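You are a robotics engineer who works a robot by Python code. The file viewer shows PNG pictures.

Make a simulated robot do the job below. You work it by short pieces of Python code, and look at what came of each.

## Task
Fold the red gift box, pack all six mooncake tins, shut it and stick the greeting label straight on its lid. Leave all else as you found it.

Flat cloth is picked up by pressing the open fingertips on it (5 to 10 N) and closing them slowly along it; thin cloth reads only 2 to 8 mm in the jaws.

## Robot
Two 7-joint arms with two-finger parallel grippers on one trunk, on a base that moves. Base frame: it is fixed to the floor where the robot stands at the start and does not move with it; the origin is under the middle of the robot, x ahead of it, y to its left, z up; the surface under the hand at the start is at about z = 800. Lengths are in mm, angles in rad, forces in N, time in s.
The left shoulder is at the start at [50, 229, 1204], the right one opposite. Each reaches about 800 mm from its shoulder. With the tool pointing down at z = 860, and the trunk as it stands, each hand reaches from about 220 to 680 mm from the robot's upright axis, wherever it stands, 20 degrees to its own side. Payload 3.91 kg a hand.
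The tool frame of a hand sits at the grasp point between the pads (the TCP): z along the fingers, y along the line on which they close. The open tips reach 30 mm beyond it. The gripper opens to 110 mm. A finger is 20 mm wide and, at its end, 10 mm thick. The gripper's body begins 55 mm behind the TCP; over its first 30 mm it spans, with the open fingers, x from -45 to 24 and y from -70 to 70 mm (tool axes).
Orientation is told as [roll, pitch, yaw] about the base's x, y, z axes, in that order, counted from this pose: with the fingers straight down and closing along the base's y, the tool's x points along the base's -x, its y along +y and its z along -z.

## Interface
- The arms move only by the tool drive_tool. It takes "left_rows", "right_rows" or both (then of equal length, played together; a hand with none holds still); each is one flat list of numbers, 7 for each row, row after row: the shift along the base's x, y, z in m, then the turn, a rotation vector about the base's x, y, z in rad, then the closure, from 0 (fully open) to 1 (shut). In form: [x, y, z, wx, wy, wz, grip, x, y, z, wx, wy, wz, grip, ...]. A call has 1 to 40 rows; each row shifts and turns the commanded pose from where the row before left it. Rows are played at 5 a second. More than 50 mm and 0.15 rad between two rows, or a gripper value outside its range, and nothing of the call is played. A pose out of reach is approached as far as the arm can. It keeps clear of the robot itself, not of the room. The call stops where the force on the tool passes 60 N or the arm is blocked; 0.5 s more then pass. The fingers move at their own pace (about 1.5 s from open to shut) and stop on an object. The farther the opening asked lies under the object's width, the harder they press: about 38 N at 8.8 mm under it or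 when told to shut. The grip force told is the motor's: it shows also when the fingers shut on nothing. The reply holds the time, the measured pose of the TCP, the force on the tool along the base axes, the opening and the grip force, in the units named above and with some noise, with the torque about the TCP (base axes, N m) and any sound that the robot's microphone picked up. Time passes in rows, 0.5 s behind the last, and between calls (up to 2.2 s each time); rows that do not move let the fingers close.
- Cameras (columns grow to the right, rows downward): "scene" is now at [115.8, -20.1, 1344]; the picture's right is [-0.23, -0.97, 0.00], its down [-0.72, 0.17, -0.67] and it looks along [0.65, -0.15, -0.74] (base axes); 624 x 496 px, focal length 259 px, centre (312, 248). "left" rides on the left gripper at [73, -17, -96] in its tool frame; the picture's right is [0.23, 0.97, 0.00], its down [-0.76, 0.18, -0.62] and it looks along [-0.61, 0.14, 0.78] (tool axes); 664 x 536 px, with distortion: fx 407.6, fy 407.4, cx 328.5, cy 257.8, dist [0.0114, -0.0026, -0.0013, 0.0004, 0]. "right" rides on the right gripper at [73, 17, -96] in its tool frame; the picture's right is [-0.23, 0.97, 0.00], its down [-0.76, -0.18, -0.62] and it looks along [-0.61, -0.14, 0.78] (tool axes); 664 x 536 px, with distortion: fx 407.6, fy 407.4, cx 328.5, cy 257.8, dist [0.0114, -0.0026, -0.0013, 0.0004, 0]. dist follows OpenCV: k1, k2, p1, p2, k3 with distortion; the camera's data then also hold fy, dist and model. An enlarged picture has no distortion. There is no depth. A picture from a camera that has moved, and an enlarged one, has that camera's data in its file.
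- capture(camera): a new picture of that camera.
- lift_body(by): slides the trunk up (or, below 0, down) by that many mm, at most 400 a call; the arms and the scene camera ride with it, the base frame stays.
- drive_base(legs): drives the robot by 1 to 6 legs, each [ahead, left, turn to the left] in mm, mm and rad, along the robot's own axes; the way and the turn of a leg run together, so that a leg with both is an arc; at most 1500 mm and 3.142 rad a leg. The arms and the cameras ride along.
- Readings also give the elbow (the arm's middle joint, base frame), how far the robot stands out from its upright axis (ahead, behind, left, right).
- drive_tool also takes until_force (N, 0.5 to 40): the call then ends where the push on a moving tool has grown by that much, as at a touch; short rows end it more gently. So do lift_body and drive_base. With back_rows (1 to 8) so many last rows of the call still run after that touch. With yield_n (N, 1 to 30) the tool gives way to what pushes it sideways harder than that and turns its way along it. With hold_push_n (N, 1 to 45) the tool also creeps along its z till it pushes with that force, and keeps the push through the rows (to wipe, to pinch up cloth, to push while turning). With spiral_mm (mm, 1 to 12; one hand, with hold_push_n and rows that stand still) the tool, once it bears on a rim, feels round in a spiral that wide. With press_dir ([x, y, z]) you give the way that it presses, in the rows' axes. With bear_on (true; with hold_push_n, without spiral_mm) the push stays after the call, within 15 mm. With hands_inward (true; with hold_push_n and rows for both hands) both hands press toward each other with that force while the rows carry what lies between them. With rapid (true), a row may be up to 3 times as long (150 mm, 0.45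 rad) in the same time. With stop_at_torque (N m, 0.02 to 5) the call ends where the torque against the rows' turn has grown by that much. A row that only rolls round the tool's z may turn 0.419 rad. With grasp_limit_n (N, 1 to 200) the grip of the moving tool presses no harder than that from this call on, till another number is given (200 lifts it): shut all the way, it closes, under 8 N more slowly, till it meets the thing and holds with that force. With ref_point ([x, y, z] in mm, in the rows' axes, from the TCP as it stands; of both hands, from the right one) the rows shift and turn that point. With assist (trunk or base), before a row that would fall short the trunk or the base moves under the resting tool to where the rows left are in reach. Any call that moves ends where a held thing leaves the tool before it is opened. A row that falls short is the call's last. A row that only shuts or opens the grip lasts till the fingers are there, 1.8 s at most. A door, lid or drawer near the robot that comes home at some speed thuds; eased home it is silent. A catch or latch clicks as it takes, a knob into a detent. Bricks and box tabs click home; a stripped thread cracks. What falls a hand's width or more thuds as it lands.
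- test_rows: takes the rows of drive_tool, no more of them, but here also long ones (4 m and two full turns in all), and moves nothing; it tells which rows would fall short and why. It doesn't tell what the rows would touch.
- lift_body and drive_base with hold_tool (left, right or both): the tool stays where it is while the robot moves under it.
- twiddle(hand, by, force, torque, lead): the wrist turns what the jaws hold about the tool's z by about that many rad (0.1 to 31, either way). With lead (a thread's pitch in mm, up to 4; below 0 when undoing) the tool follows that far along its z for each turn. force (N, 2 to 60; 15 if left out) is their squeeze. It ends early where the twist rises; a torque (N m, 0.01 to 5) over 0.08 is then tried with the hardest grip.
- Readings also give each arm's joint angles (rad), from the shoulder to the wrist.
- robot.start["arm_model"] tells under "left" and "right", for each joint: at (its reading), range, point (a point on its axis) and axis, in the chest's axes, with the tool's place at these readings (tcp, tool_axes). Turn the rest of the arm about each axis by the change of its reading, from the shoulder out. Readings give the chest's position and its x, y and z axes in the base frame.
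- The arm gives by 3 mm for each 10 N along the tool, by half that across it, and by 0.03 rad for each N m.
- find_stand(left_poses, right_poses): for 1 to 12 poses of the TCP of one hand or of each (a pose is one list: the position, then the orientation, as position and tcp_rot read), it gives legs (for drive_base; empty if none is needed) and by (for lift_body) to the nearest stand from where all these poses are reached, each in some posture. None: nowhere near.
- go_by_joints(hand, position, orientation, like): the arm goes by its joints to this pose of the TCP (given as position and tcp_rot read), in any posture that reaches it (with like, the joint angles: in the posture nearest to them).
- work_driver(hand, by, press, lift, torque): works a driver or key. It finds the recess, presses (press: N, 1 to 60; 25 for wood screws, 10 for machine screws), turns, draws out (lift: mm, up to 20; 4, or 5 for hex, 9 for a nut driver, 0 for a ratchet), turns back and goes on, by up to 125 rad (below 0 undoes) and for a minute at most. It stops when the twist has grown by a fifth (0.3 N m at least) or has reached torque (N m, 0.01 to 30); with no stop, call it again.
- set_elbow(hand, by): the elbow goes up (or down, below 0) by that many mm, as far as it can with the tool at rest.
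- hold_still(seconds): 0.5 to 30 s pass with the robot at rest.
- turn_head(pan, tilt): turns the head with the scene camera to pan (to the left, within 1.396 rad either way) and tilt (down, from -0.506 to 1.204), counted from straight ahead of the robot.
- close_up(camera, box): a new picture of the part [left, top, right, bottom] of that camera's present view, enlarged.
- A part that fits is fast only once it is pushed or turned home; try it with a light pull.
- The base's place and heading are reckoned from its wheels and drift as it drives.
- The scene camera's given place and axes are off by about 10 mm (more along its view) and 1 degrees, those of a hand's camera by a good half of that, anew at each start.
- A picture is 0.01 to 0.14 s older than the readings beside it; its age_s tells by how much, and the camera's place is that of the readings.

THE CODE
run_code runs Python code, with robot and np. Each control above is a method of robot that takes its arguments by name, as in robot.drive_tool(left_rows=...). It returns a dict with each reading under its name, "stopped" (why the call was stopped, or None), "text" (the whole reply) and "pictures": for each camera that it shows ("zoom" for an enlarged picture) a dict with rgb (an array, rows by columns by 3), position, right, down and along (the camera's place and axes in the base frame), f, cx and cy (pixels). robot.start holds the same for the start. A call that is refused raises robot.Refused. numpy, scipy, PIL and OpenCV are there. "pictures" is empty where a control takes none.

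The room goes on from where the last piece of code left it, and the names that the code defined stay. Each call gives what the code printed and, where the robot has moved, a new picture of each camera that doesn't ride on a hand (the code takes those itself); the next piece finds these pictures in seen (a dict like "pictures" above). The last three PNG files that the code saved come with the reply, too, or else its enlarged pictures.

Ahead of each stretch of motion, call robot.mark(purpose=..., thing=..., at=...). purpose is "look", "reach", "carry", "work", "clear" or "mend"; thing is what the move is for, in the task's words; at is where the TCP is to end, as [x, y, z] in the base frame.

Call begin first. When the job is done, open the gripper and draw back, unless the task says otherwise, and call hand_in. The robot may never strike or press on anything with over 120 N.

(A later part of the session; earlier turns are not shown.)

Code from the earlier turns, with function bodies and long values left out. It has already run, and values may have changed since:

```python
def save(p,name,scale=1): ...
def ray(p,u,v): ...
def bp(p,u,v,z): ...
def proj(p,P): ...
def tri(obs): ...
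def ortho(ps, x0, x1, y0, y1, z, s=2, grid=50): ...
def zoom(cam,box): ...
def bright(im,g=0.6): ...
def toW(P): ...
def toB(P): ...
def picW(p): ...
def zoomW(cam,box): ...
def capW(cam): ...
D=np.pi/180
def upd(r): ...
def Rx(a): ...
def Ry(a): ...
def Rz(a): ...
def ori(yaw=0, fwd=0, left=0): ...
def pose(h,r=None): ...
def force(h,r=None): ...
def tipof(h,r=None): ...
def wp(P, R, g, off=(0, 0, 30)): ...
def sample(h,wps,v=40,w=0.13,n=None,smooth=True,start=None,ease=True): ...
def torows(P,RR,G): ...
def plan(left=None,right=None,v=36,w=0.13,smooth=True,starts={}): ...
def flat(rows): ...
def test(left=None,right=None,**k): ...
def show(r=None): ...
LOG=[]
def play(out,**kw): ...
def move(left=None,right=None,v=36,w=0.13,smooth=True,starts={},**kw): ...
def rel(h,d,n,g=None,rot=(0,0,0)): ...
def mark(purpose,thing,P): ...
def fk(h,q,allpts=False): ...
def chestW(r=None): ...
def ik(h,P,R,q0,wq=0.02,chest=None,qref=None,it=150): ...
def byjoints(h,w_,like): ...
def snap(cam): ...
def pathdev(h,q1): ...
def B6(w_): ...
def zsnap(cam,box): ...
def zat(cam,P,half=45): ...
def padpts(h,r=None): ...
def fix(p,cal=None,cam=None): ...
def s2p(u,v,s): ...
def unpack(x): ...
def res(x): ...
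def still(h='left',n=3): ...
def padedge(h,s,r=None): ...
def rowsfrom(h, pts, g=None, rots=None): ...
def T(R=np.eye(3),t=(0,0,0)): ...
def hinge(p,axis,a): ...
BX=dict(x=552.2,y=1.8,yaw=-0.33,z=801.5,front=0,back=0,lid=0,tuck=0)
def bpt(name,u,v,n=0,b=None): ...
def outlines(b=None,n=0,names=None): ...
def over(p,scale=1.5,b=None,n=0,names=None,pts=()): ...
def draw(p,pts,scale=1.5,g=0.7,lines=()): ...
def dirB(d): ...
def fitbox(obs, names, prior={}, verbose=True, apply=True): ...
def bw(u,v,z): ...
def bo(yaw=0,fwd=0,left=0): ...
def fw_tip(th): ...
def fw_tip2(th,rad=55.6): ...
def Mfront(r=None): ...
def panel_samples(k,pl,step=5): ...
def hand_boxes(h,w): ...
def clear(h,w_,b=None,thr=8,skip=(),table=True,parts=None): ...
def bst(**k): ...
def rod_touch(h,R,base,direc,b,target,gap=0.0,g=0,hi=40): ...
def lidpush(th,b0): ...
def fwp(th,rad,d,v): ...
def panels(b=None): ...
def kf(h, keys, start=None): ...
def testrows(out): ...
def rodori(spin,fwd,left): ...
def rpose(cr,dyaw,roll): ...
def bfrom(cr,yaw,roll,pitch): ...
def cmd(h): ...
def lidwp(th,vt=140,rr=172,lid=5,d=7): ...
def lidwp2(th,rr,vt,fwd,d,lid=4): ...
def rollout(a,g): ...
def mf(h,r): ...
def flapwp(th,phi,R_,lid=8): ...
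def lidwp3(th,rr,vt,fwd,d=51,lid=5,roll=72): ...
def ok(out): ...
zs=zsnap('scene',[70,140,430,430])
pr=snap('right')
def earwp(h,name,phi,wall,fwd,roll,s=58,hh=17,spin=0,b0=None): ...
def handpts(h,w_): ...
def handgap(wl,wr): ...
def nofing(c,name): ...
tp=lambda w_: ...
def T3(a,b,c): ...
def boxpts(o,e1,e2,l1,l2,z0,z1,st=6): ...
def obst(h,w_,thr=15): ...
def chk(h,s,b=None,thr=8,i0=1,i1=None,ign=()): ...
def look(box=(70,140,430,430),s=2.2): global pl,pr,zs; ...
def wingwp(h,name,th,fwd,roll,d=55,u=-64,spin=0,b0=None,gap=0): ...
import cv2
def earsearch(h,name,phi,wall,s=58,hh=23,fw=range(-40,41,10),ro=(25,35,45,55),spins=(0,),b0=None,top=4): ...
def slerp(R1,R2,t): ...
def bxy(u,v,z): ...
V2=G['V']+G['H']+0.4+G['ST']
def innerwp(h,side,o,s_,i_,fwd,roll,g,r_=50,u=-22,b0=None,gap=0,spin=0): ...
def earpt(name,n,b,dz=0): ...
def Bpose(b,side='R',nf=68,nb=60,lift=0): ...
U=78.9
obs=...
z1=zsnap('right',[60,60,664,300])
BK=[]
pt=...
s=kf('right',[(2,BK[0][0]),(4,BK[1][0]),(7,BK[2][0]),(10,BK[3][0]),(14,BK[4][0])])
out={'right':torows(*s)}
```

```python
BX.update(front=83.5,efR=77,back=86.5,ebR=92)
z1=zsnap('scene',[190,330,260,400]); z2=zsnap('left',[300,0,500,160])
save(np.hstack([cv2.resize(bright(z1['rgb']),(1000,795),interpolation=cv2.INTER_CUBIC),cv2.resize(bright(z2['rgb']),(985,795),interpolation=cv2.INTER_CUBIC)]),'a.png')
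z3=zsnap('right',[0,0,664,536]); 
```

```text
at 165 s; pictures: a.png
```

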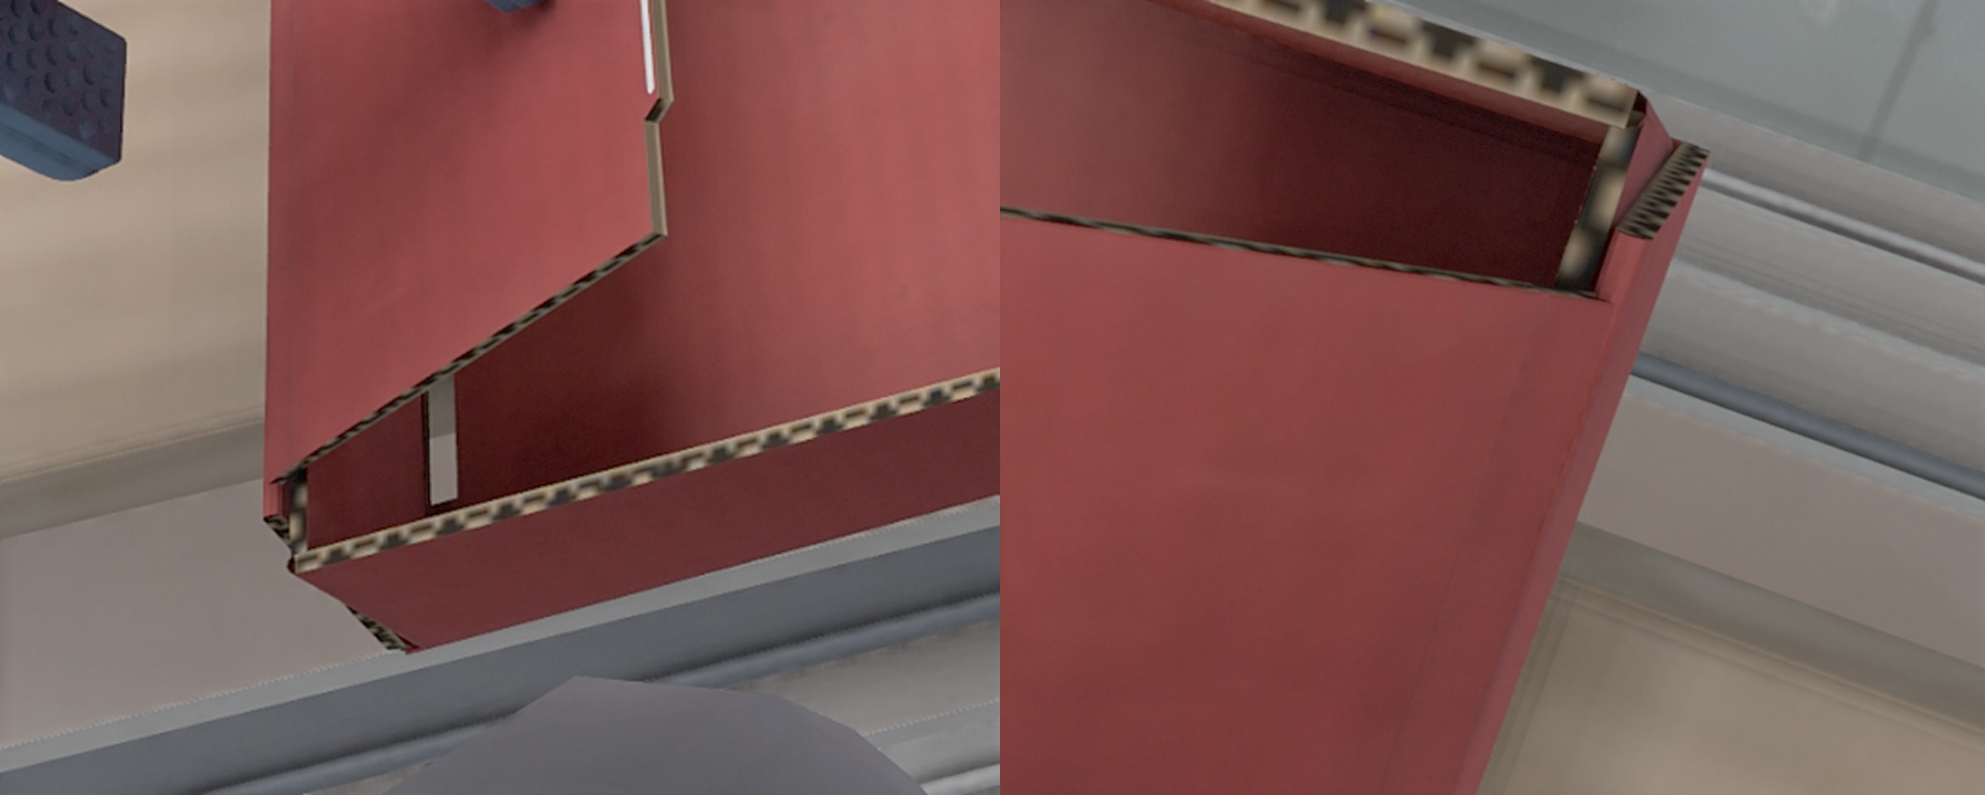

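```python
BX.update(sL=56,iL=0,ebL=90,efL=90)
def spanwp(h,side,s_,i_,roll,r_,vout,u=-22,o=90,b0=None):
    # inner finger on the inner wall, outer pad at |v|=vout
    g=50
    for _ in range(4):
        w_,b_=innerwp(h,side,o,s_,i_,0,roll,g,r_,u,b0=b0); sv=1 if side=='L' else -1
        pad=tp(w_)+w_[1][:,1]*sv*g/2; vv=sv*(Rz(b_['yaw']).T@(pad-bw(0,0,0)))[1]
        g=g+(vout-vv)/np.cos(roll*D)
    return w_,b_
KS=[spanwp('left','L',*x) for x in[(75,0,13,54,131),(92,0,9,54,128),(100,12,5,55,126),(102,33,2,57,125)]]
for w_,b_ in KS: print(np.round(tp(w_),1),round(w_[2],1),clear('left',w_,b_,thr=8),handgap(w_,(pose('right')[0],pose('right')[1],22)))
s=kf('left',[(3,KS[0][0]),(6,KS[1][0]),(9,KS[2][0]),(12,KS[3][0])]); out={'left':torows(*s)}; testrows(out)
```

```text
[358.1  96.2 883. ] 63.5 [('tip+', 'oL', 7.4), ('tip+', 'sL', 7.4), ('tip-', 'iL', 0.0)] 124.0
[358.1  93.5 868.6] 62.0 [('tip+', 'efL', 7.5), ('tip+', 'oL', 4.7), ('tip+', 'sL', 5.9), ('tip-', 'iL', 0.0)] 115.0
[358.   98.4 852.3] 67.2 [('tip-', 'iL', 0.1)] 113.0
[358.7  67.5 864.5] 46.9 [('tip+', 'iL', 0.1)] 77.0
left 12 rows; max step 17.3 0.023
every row is in reach
at 165 s; pictures: scene
```

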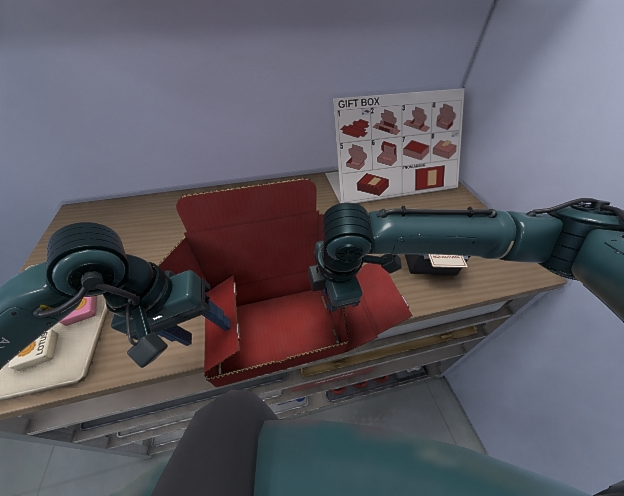

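```python
def padwp(side,s_,i_,roll,r_,vout,u=-22,o=90,b0=None,fwd=0):
    b=dict(b0 or BX); b['o'+side]=o; b['s'+side]=s_; b['i'+side]=i_; sv=1 if side=='L' else -1
    R_=Rz(b['yaw'])@rodori(0,fwd,-sv*roll); c=bpt('i'+side,u,sv*(V2+r_),-1.0,b)
    vc=sv*(Rz(b['yaw']).T@(c-bw(0,0,0)))[1]; g=(vout-vc)/np.cos(roll*D)
    return wp(c+R_[:,1]*sv*g/2,R_,g),b
KS=[spanwp('left','L',75,0,13,54,131),spanwp('left','L',92,0,9,54,128),padwp('L',100,12,5,52,126),padwp('L',102,33,2,55,125),padwp('L',100,58,0,57,124.2),padwp('L',94,80,0,58,123.8),padwp('L',90,90,0,58,123.7)]
for w_,b_ in KS: print(np.round(tp(w_),1),round(w_[2],1),[c for c in clear('left',w_,b_,thr=8) if c[1] not in('efL','ebL','sL')],handgap(w_,(pose('right')[0],pose('right')[1],22)))
s=kf('left',[(3,KS[0][0]),(6,KS[1][0]),(9,KS[2][0]),(12,KS[3][0])]); out={'left':torows(*s)}; testrows(out)
```

```text
[358.1  96.2 883. ] 63.5 [('tip+', 'oL', 7.4), ('tip-', 'iL', 0.0)] 124.0
[358.1  93.5 868.6] 62.0 [('tip+', 'oL', 4.7), ('tip-', 'iL', 0.0)] 115.0
[358.1  92.8 852.2] 58.8 [('tip+', 'oL', 2.4), ('fin+', 'oL', 4.5), ('tip-', 'iL', 1.2)] 107.0
[358.1  96.8 834.1] 48.6 [('tip+', 'oL', 1.4), ('fin+', 'oL', 2.3), ('tip-', 'iL', -0.0)] 107.0
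[357.9 105.1 820.8] 30.5 [('tip+', 'oL', 0.5), ('fin+', 'oL', 0.5), ('fin+', 'iL', 7.2), ('tip-', 'iL', 0.7)] 112.0
[357.7 112.4 816.4] 14.9 [('tip+', 'oL', 0.1), ('fin+', 'oL', 0.1), ('fin+', 'iL', 6.9), ('tip-', 'iL', 0.3), ('fin-', 'iL', 2.9)] 119.0
[357.7 115.4 816.5] 8.8 [('tip+', 'oL', 0.0), ('fin+', 'oL', 0.0), ('tip-', 'oL', 6.8), ('fin-', 'oL', 6.8), ('tip+', 'iL', 6.8), ('fin+', 'iL', 6.8), ('tip-', 'iL', -0.0), ('fin-', 'iL', 0.0)] 122.0
left 12 rows; max step 8.0 0.023
every row is in reach
at 165 s; pictures: scene
```

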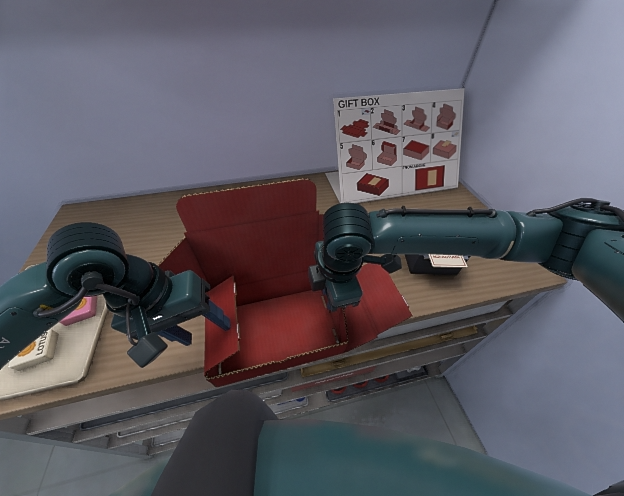

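```python
mark('work','red gift box: fold left inner wall down',tp(KS[3][0])); r=play(out); BX.update(sL=100,iL=35); look()
```

```text
t 168.3 stopped: None trunk [-424.0, 79.0] []
  left tip [359.1  96.1 833.7] rpy [-2.1  0.2  1.4] F [ 0.2 -2.4  1.8] M [-0.1   0.03 -0.04] w 48.5 gf 1.2
  right tip [ 389.  -119.9  863.7] rpy [-7.5 -0.2 91.3] F [-2.7 -1.6  5.2] M [-0.04 -0.01 -0.07] w 21.4 gf 0.1
at 168 s; pictures: scene, a.png, b.png
```

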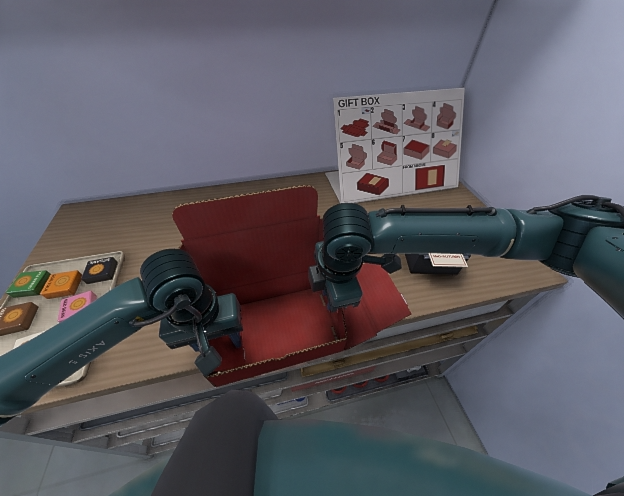

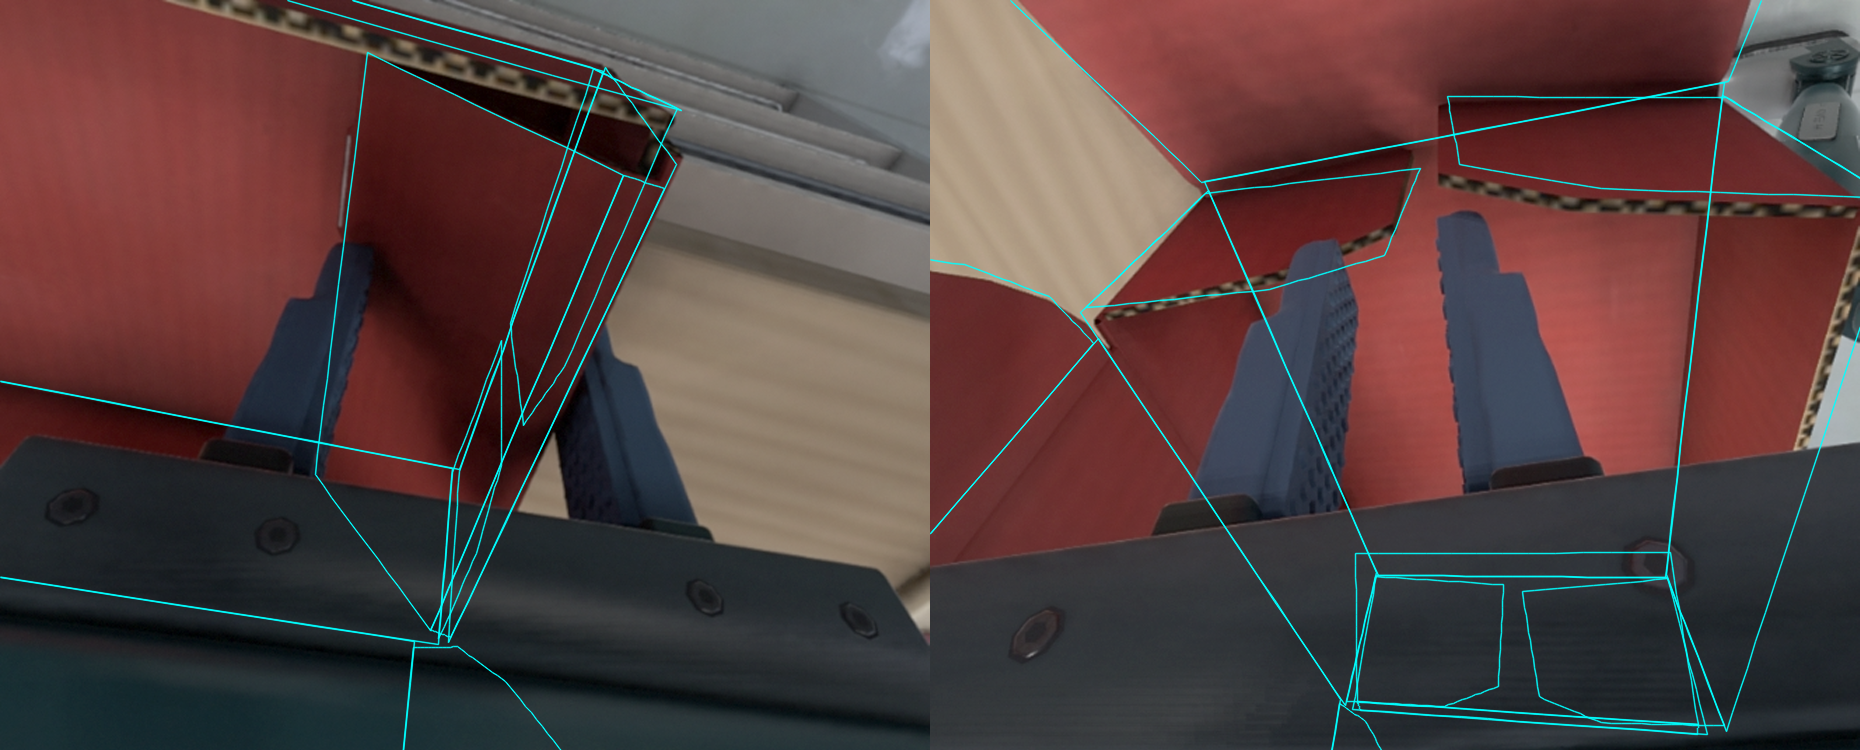

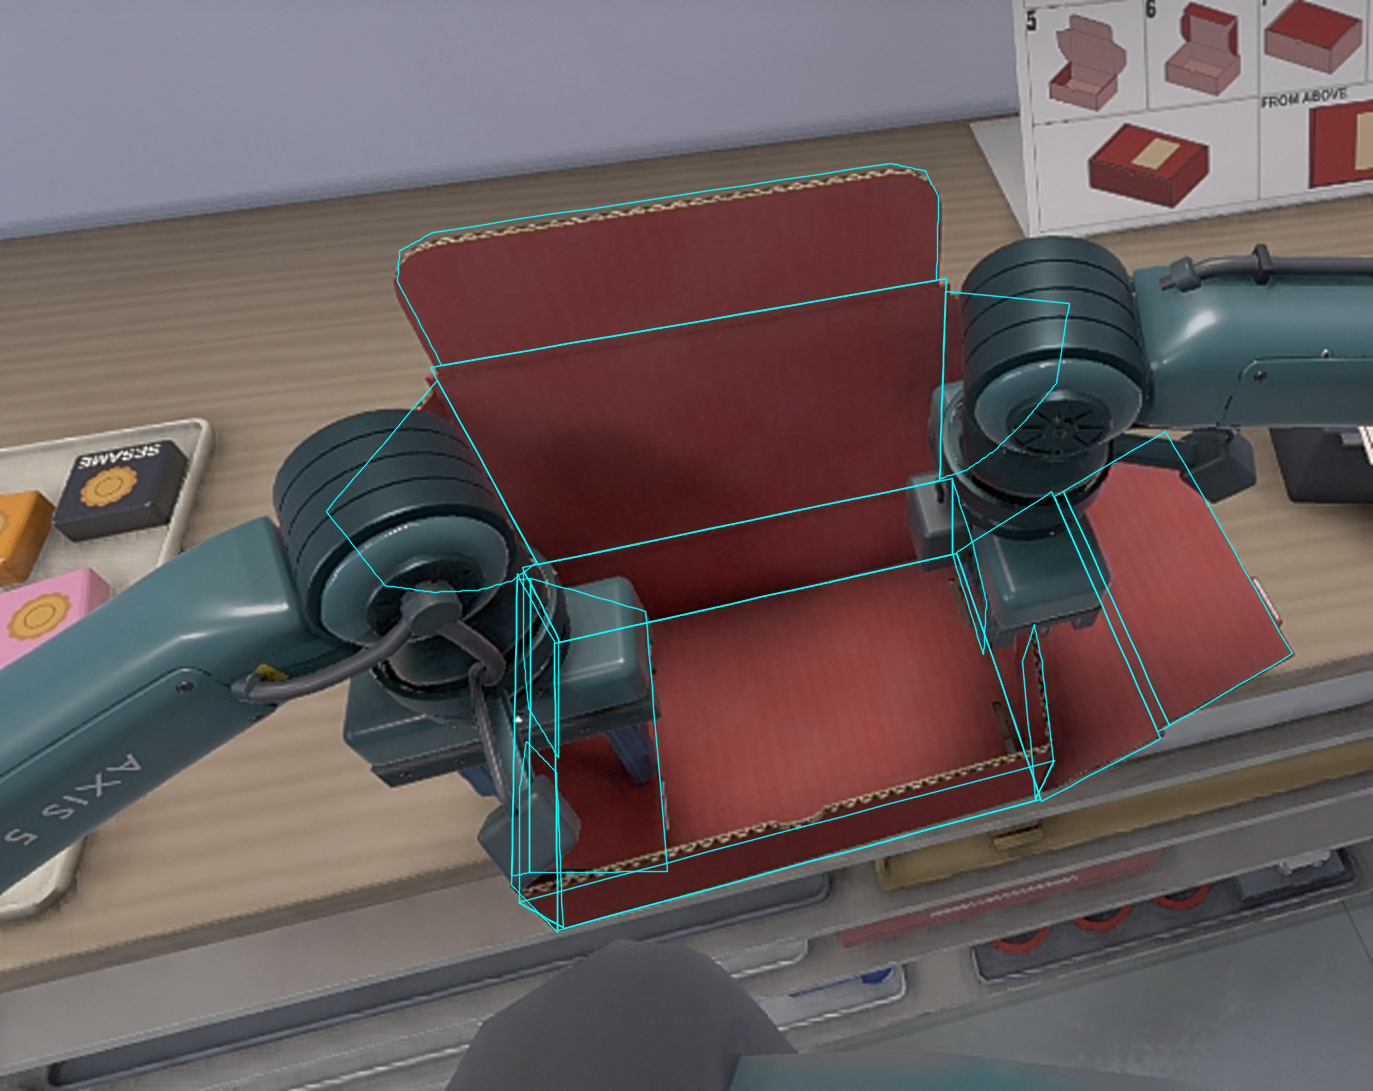

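```python
wfin=(KS[6][0][0],KS[6][0][1],4.0)
s=kf('left',[(3,KS[4][0]),(6,KS[5][0]),(8,KS[6][0]),(9,wfin),(11,wfin)]); out={'left':torows(*s)}
mark('work','red gift box: press left inner wall home',tp(KS[6][0])); r=play(out); print(r['text']); BX.update(sL=90,iL=90,oL=90,front=87,back=88); look()
```

```text
t 170.7 stopped: None trunk [-424.0, 79.0] ['left_mean force: [-0.62, -1.76, 12.99]', 'right_mean force: [0.04, 0.87, 1.93]']
  left tip [356.5 114.8 821.4] rpy [-0.1 -0.1  1.4] F [-0.1 -1.9 14.2] M [-0.08  0.14  0.06] w 9.0 gf 23.2
  right tip [ 389.1 -120.   864.1] rpy [-7.6 -0.2 91.3] F [-1.1  1.   2.4] M [-0.02 -0.04 -0.02] w 21.5 gf 0.1
time_s: 170.7
left_position: [527.1, 231.5, 851.4]
left_tcp_rot: [-0.001, -0.002, -0.299]
left_wrist_force: [-0.7, -1.8, 14.2]
left_mean force: [-0.62, -1.76, 12.99]
left_moment: [-0.03, 0.16, 0.06]
left_grip_width: 9.0
left_gripper_force: 23.2
left_joint angles: [0.696, 0.585, -1.121, 1.997, -2.26, 1.742, -1.936]
left_elbow: [495.0, 528.0, 1002.7]
right_position: [479.5, -0.5, 893.8]
right_tcp_rot: [-0.132, -0.004, 1.269]
right_wrist_force: [-0.7, 1.3, 2.4]
right_mean force: [0.04, 0.87, 1.93]
right_moment: [-0.03, -0.03, -0.02]
right_grip_width: 21.5
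right_gripper_force: 0.1
right_joint angles: [1.082, 0.684, -1.44, 2.049, 1.028, -1.543, -0.253]
right_elbow: [285.0, -238.6, 1087.1]
left joints allow a turn about the tool's z of: [1.222, -5.236]
trunk travel left (down, up): [-424.0, 79.0]
robot x, y, heading: [155.6, 237.1, -0.329]
stands out: [434.0, 295.0, 453.0, 471.0]
chest position: [152.5, 236.4, 1202.5]
chest axes: [[0.948, -0.3181, 0.001], [0.3181, 0.948, 0.0003], [-0.001, 0.0001, 1.0]]
head pan, tilt: [-0.227, 0.84]
at 171 s; pictures: scene, a.png, b.png
```

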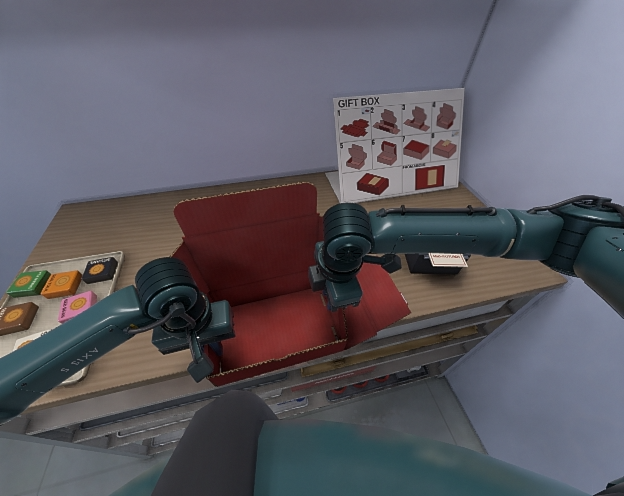

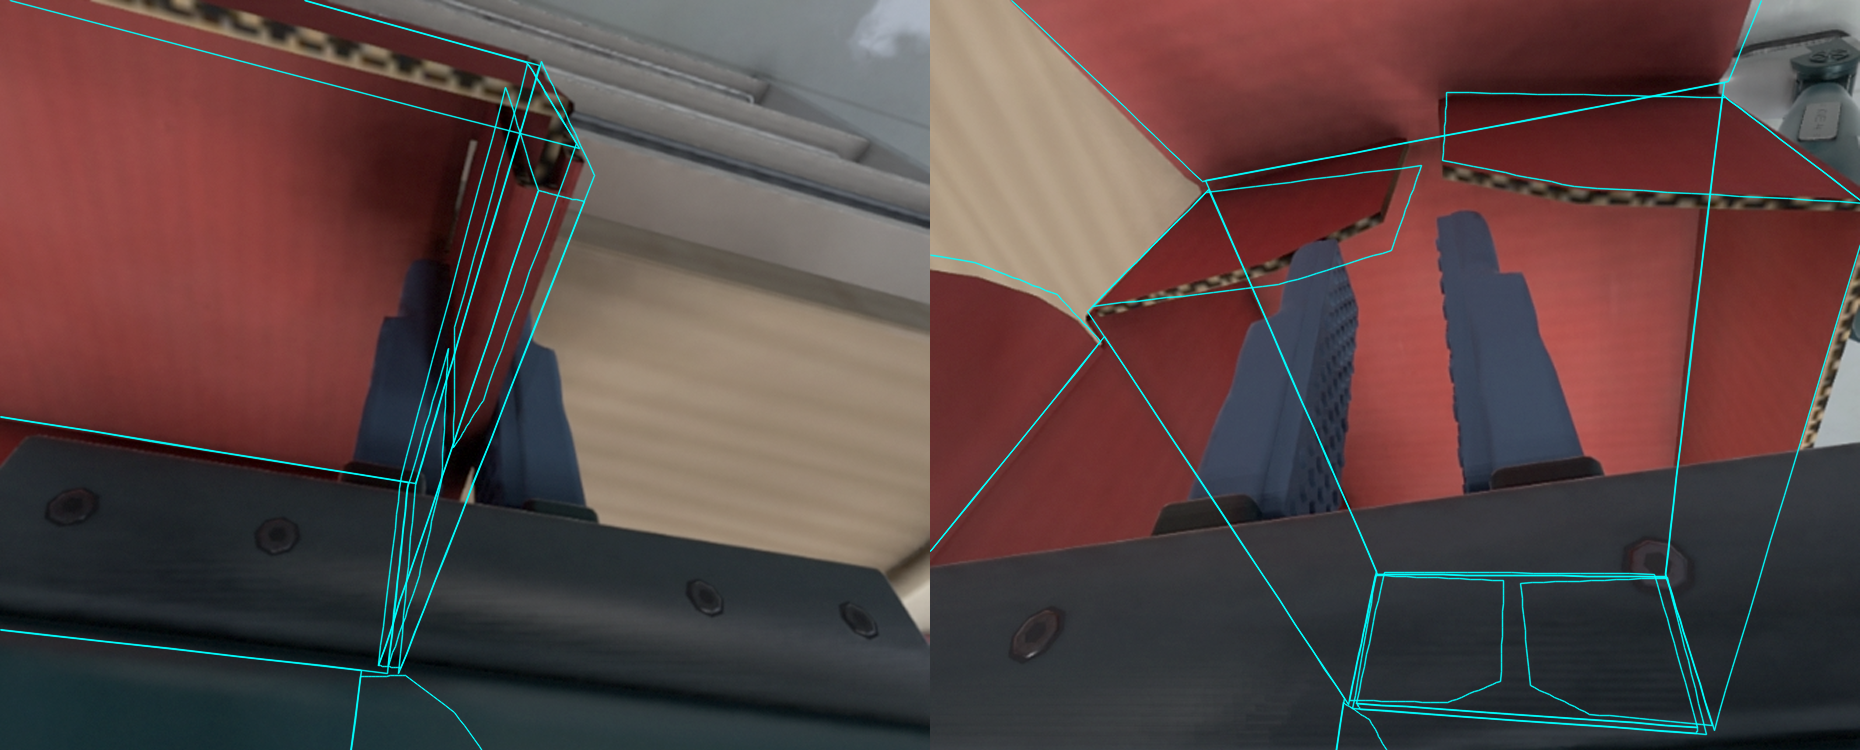

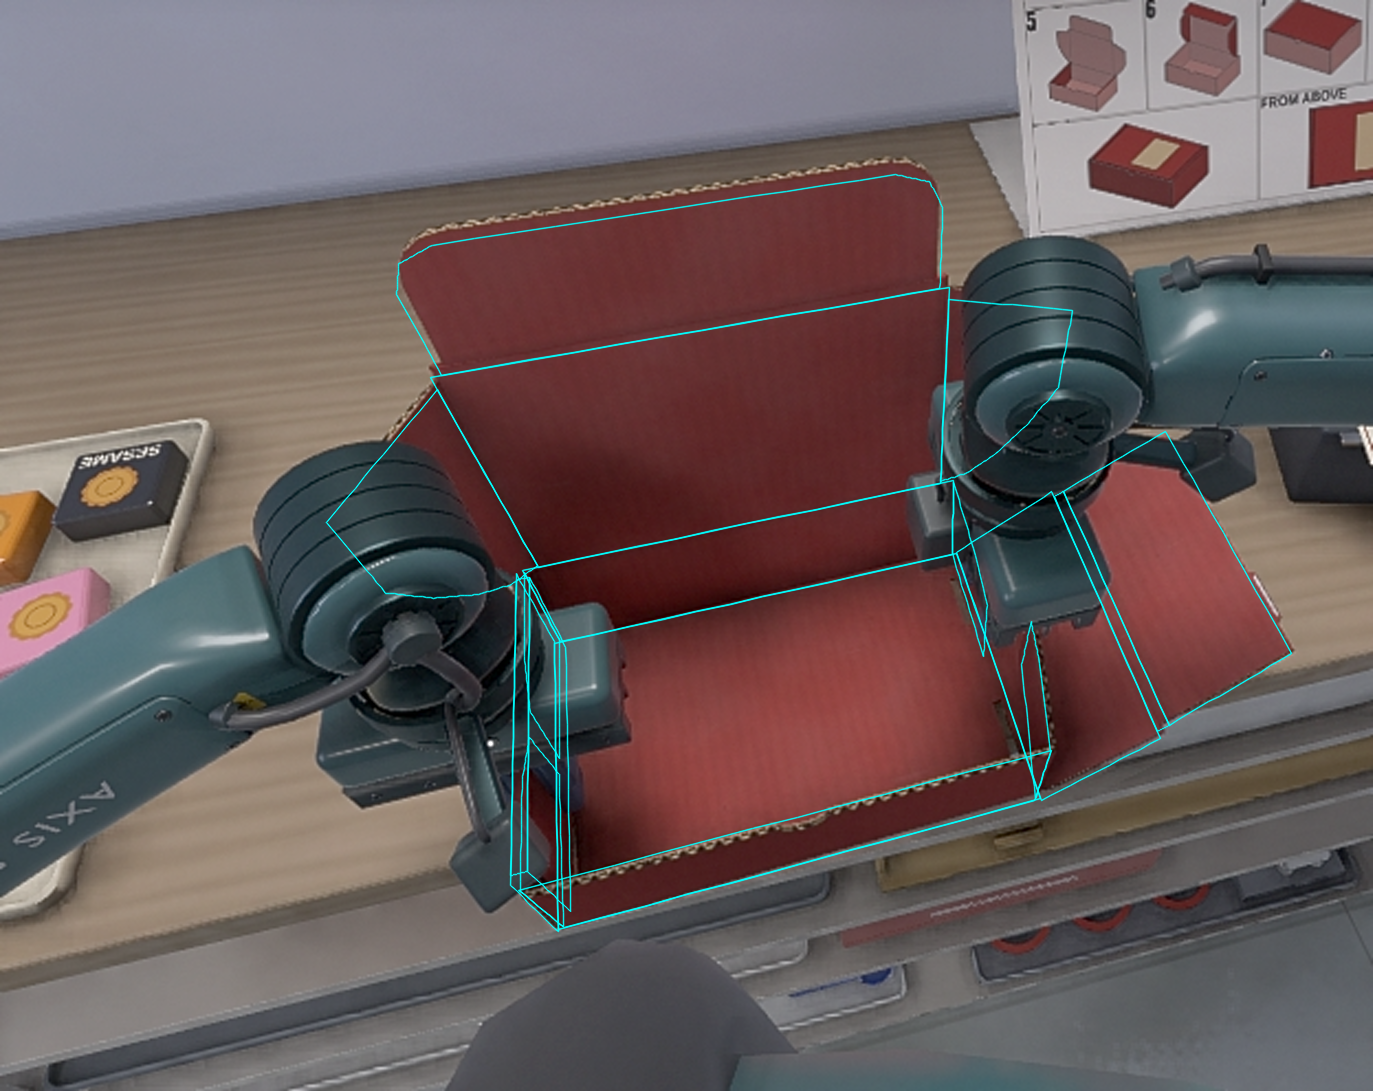

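```python
for r_ in LOG[-3:]: print([k for k in r_.keys() if 'sound' in k.lower()], r_['text'][:60].replace('\n',' '))
z1=zsnap('left',[280,20,440,190]); z2=zsnap('scene',[205,335,265,395])
save(np.hstack([cv2.resize(bright(z1['rgb'],0.5),(985,795),interpolation=cv2.INTER_CUBIC),cv2.resize(bright(z2['rgb'],0.5),(1000,795),interpolation=cv2.INTER_CUBIC)]),'a.png')
```

```text
[] time_s: 165.3 left_position: [527.8, 229.5, 931.1] left_tcp_
[] time_s: 168.3 left_position: [524.0, 213.9, 863.7] left_tcp_
[] time_s: 170.7 left_position: [527.1, 231.5, 851.4] left_tcp_
at 171 s; pictures: a.png
```

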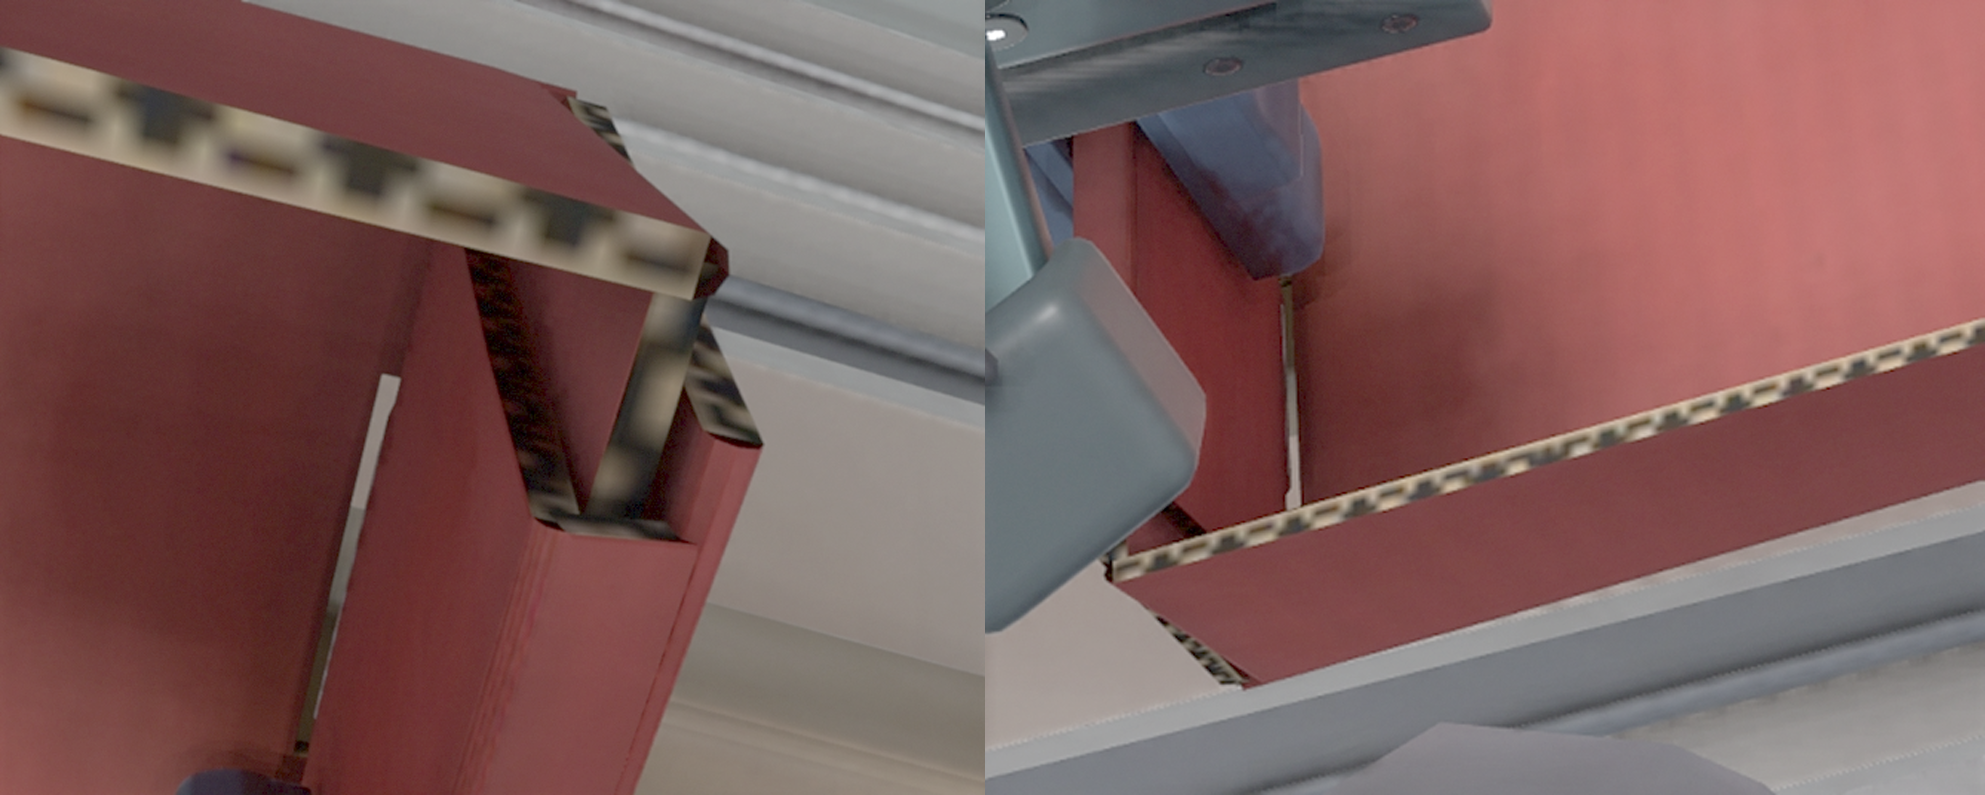

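```python
gq=1-6.0/110
rows=[[0,0,-0.002,0,0,0,gq]]*4+[[0,0,0,0,0,0,gq]]*2
mark('work','red gift box: press left inner wall down',tipof('left')-np.array([0,0,4])); r=play({'left':rows}); print([l for l in r['text'].split('\n') if not l.startswith(('left_','right_'))])
z1=zsnap('left',[280,20,440,190]); z2=zsnap('scene',[205,335,265,395])
save(np.hstack([cv2.resize(bright(z1['rgb'],0.5),(985,795),interpolation=cv2.INTER_CUBIC),cv2.resize(bright(z2['rgb'],0.5),(1000,795),interpolation=cv2.INTER_CUBIC)]),'a.png')
```

```text
t 172.0 stopped: None trunk [-424.0, 79.0] ['left_mean force: [-4.24, 2.17, 29.14]', 'right_mean force: [0.43, 0.96, 1.26]', 'heard: click, click']
  left tip [356.9 115.2 821. ] rpy [ 0.2 -0.3  1.5] F [-4.2  0.2 28.4] M [0.04 0.1  0.08] w 8.9 gf 23.9
  right tip [ 389.7 -121.2  863.6] rpy [-7.6 -0.2 91.3] F [ 0.7 -1.1  1.2] M [-0.   -0.02 -0.04] w 21.5 gf 0.3
['time_s: 172.0', "left joints allow a turn about the tool's z of: [1.222, -5.236]", 'trunk travel left (down, up): [-424.0, 79.0]', 'robot x, y, heading: [155.6, 237.1, -0.331]', 'stands out: [434.0, 295.0, 452.0, 471.0]', 'chest position: [151.1, 235.9, 1203.0]', 'chest axes: [[0.948, -0.3182, 0.0022], [0.3182, 0.948, 0.0004], [-0.0022, 0.0003, 1.0]]', 'head pan, tilt: [-0.227, 0.84]', 'heard: click, click']
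at 172 s; pictures: scene, a.png
```

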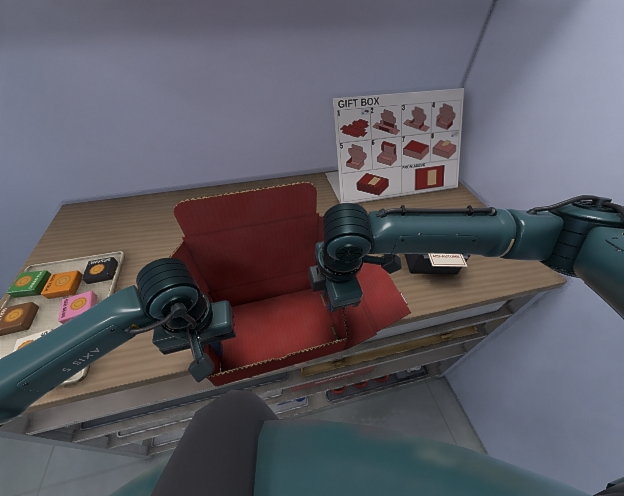

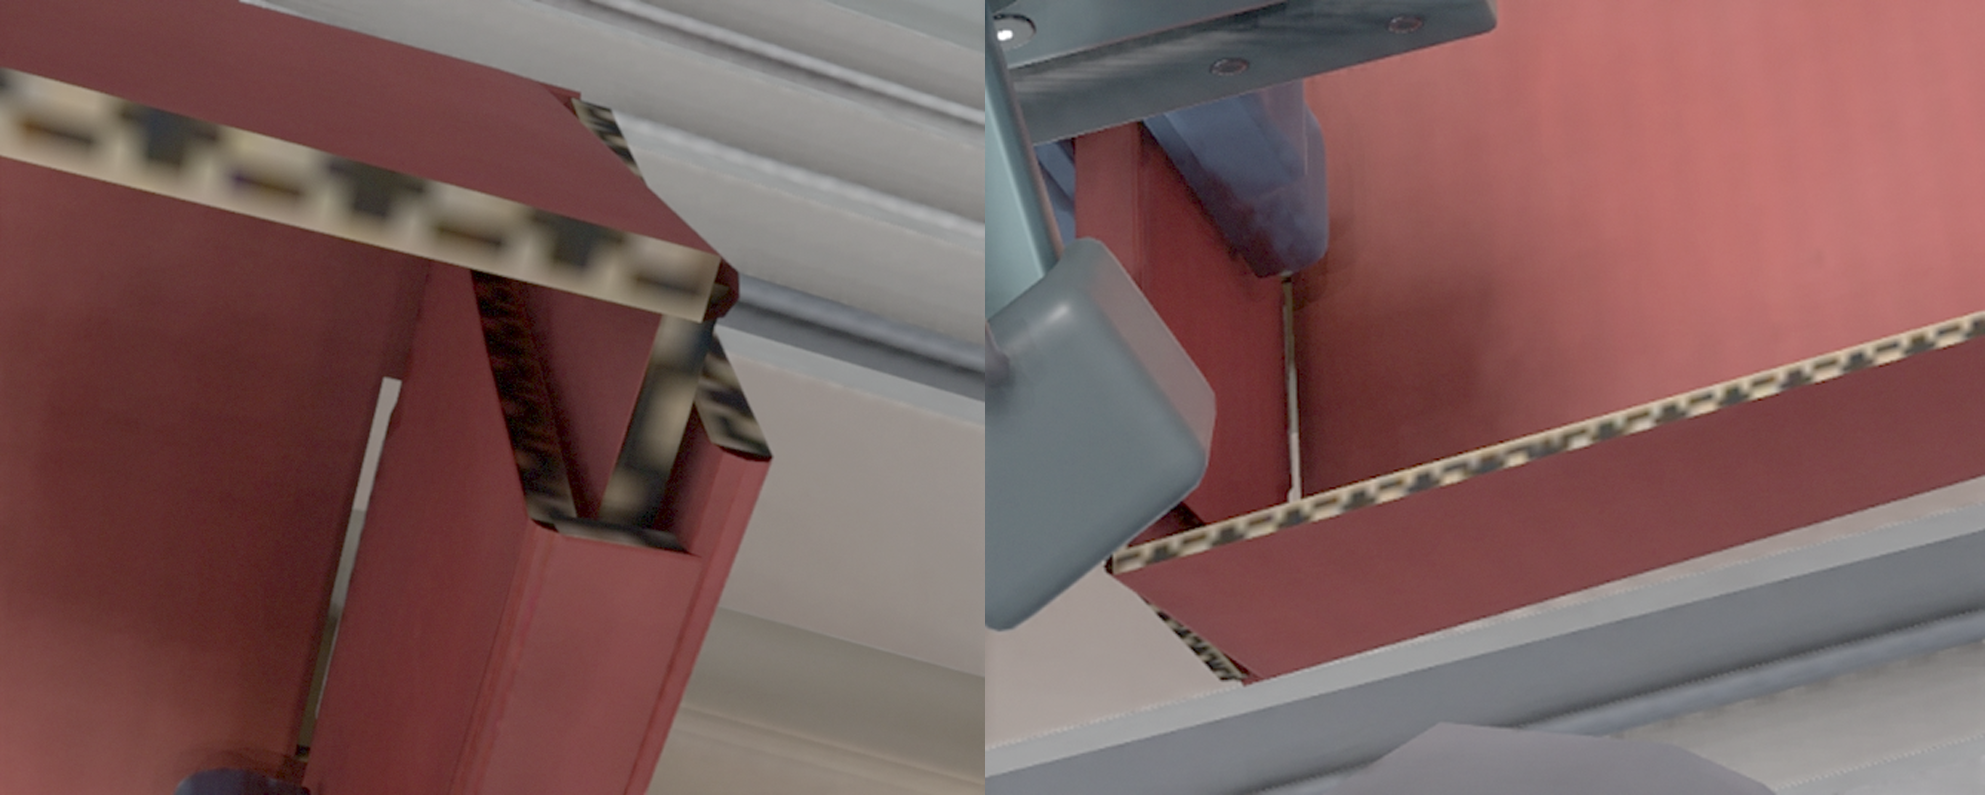

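```python
look(box=(250,230,430,400),s=2.2)
z1=zsnap('right',[60,0,664,300]); save(cv2.resize(bright(z1['rgb'],0.7),None,fx=2.2,fy=2.2,interpolation=cv2.INTER_CUBIC),'c.png')
```

```text
at 172 s; pictures: a.png, b.png, c.png
```

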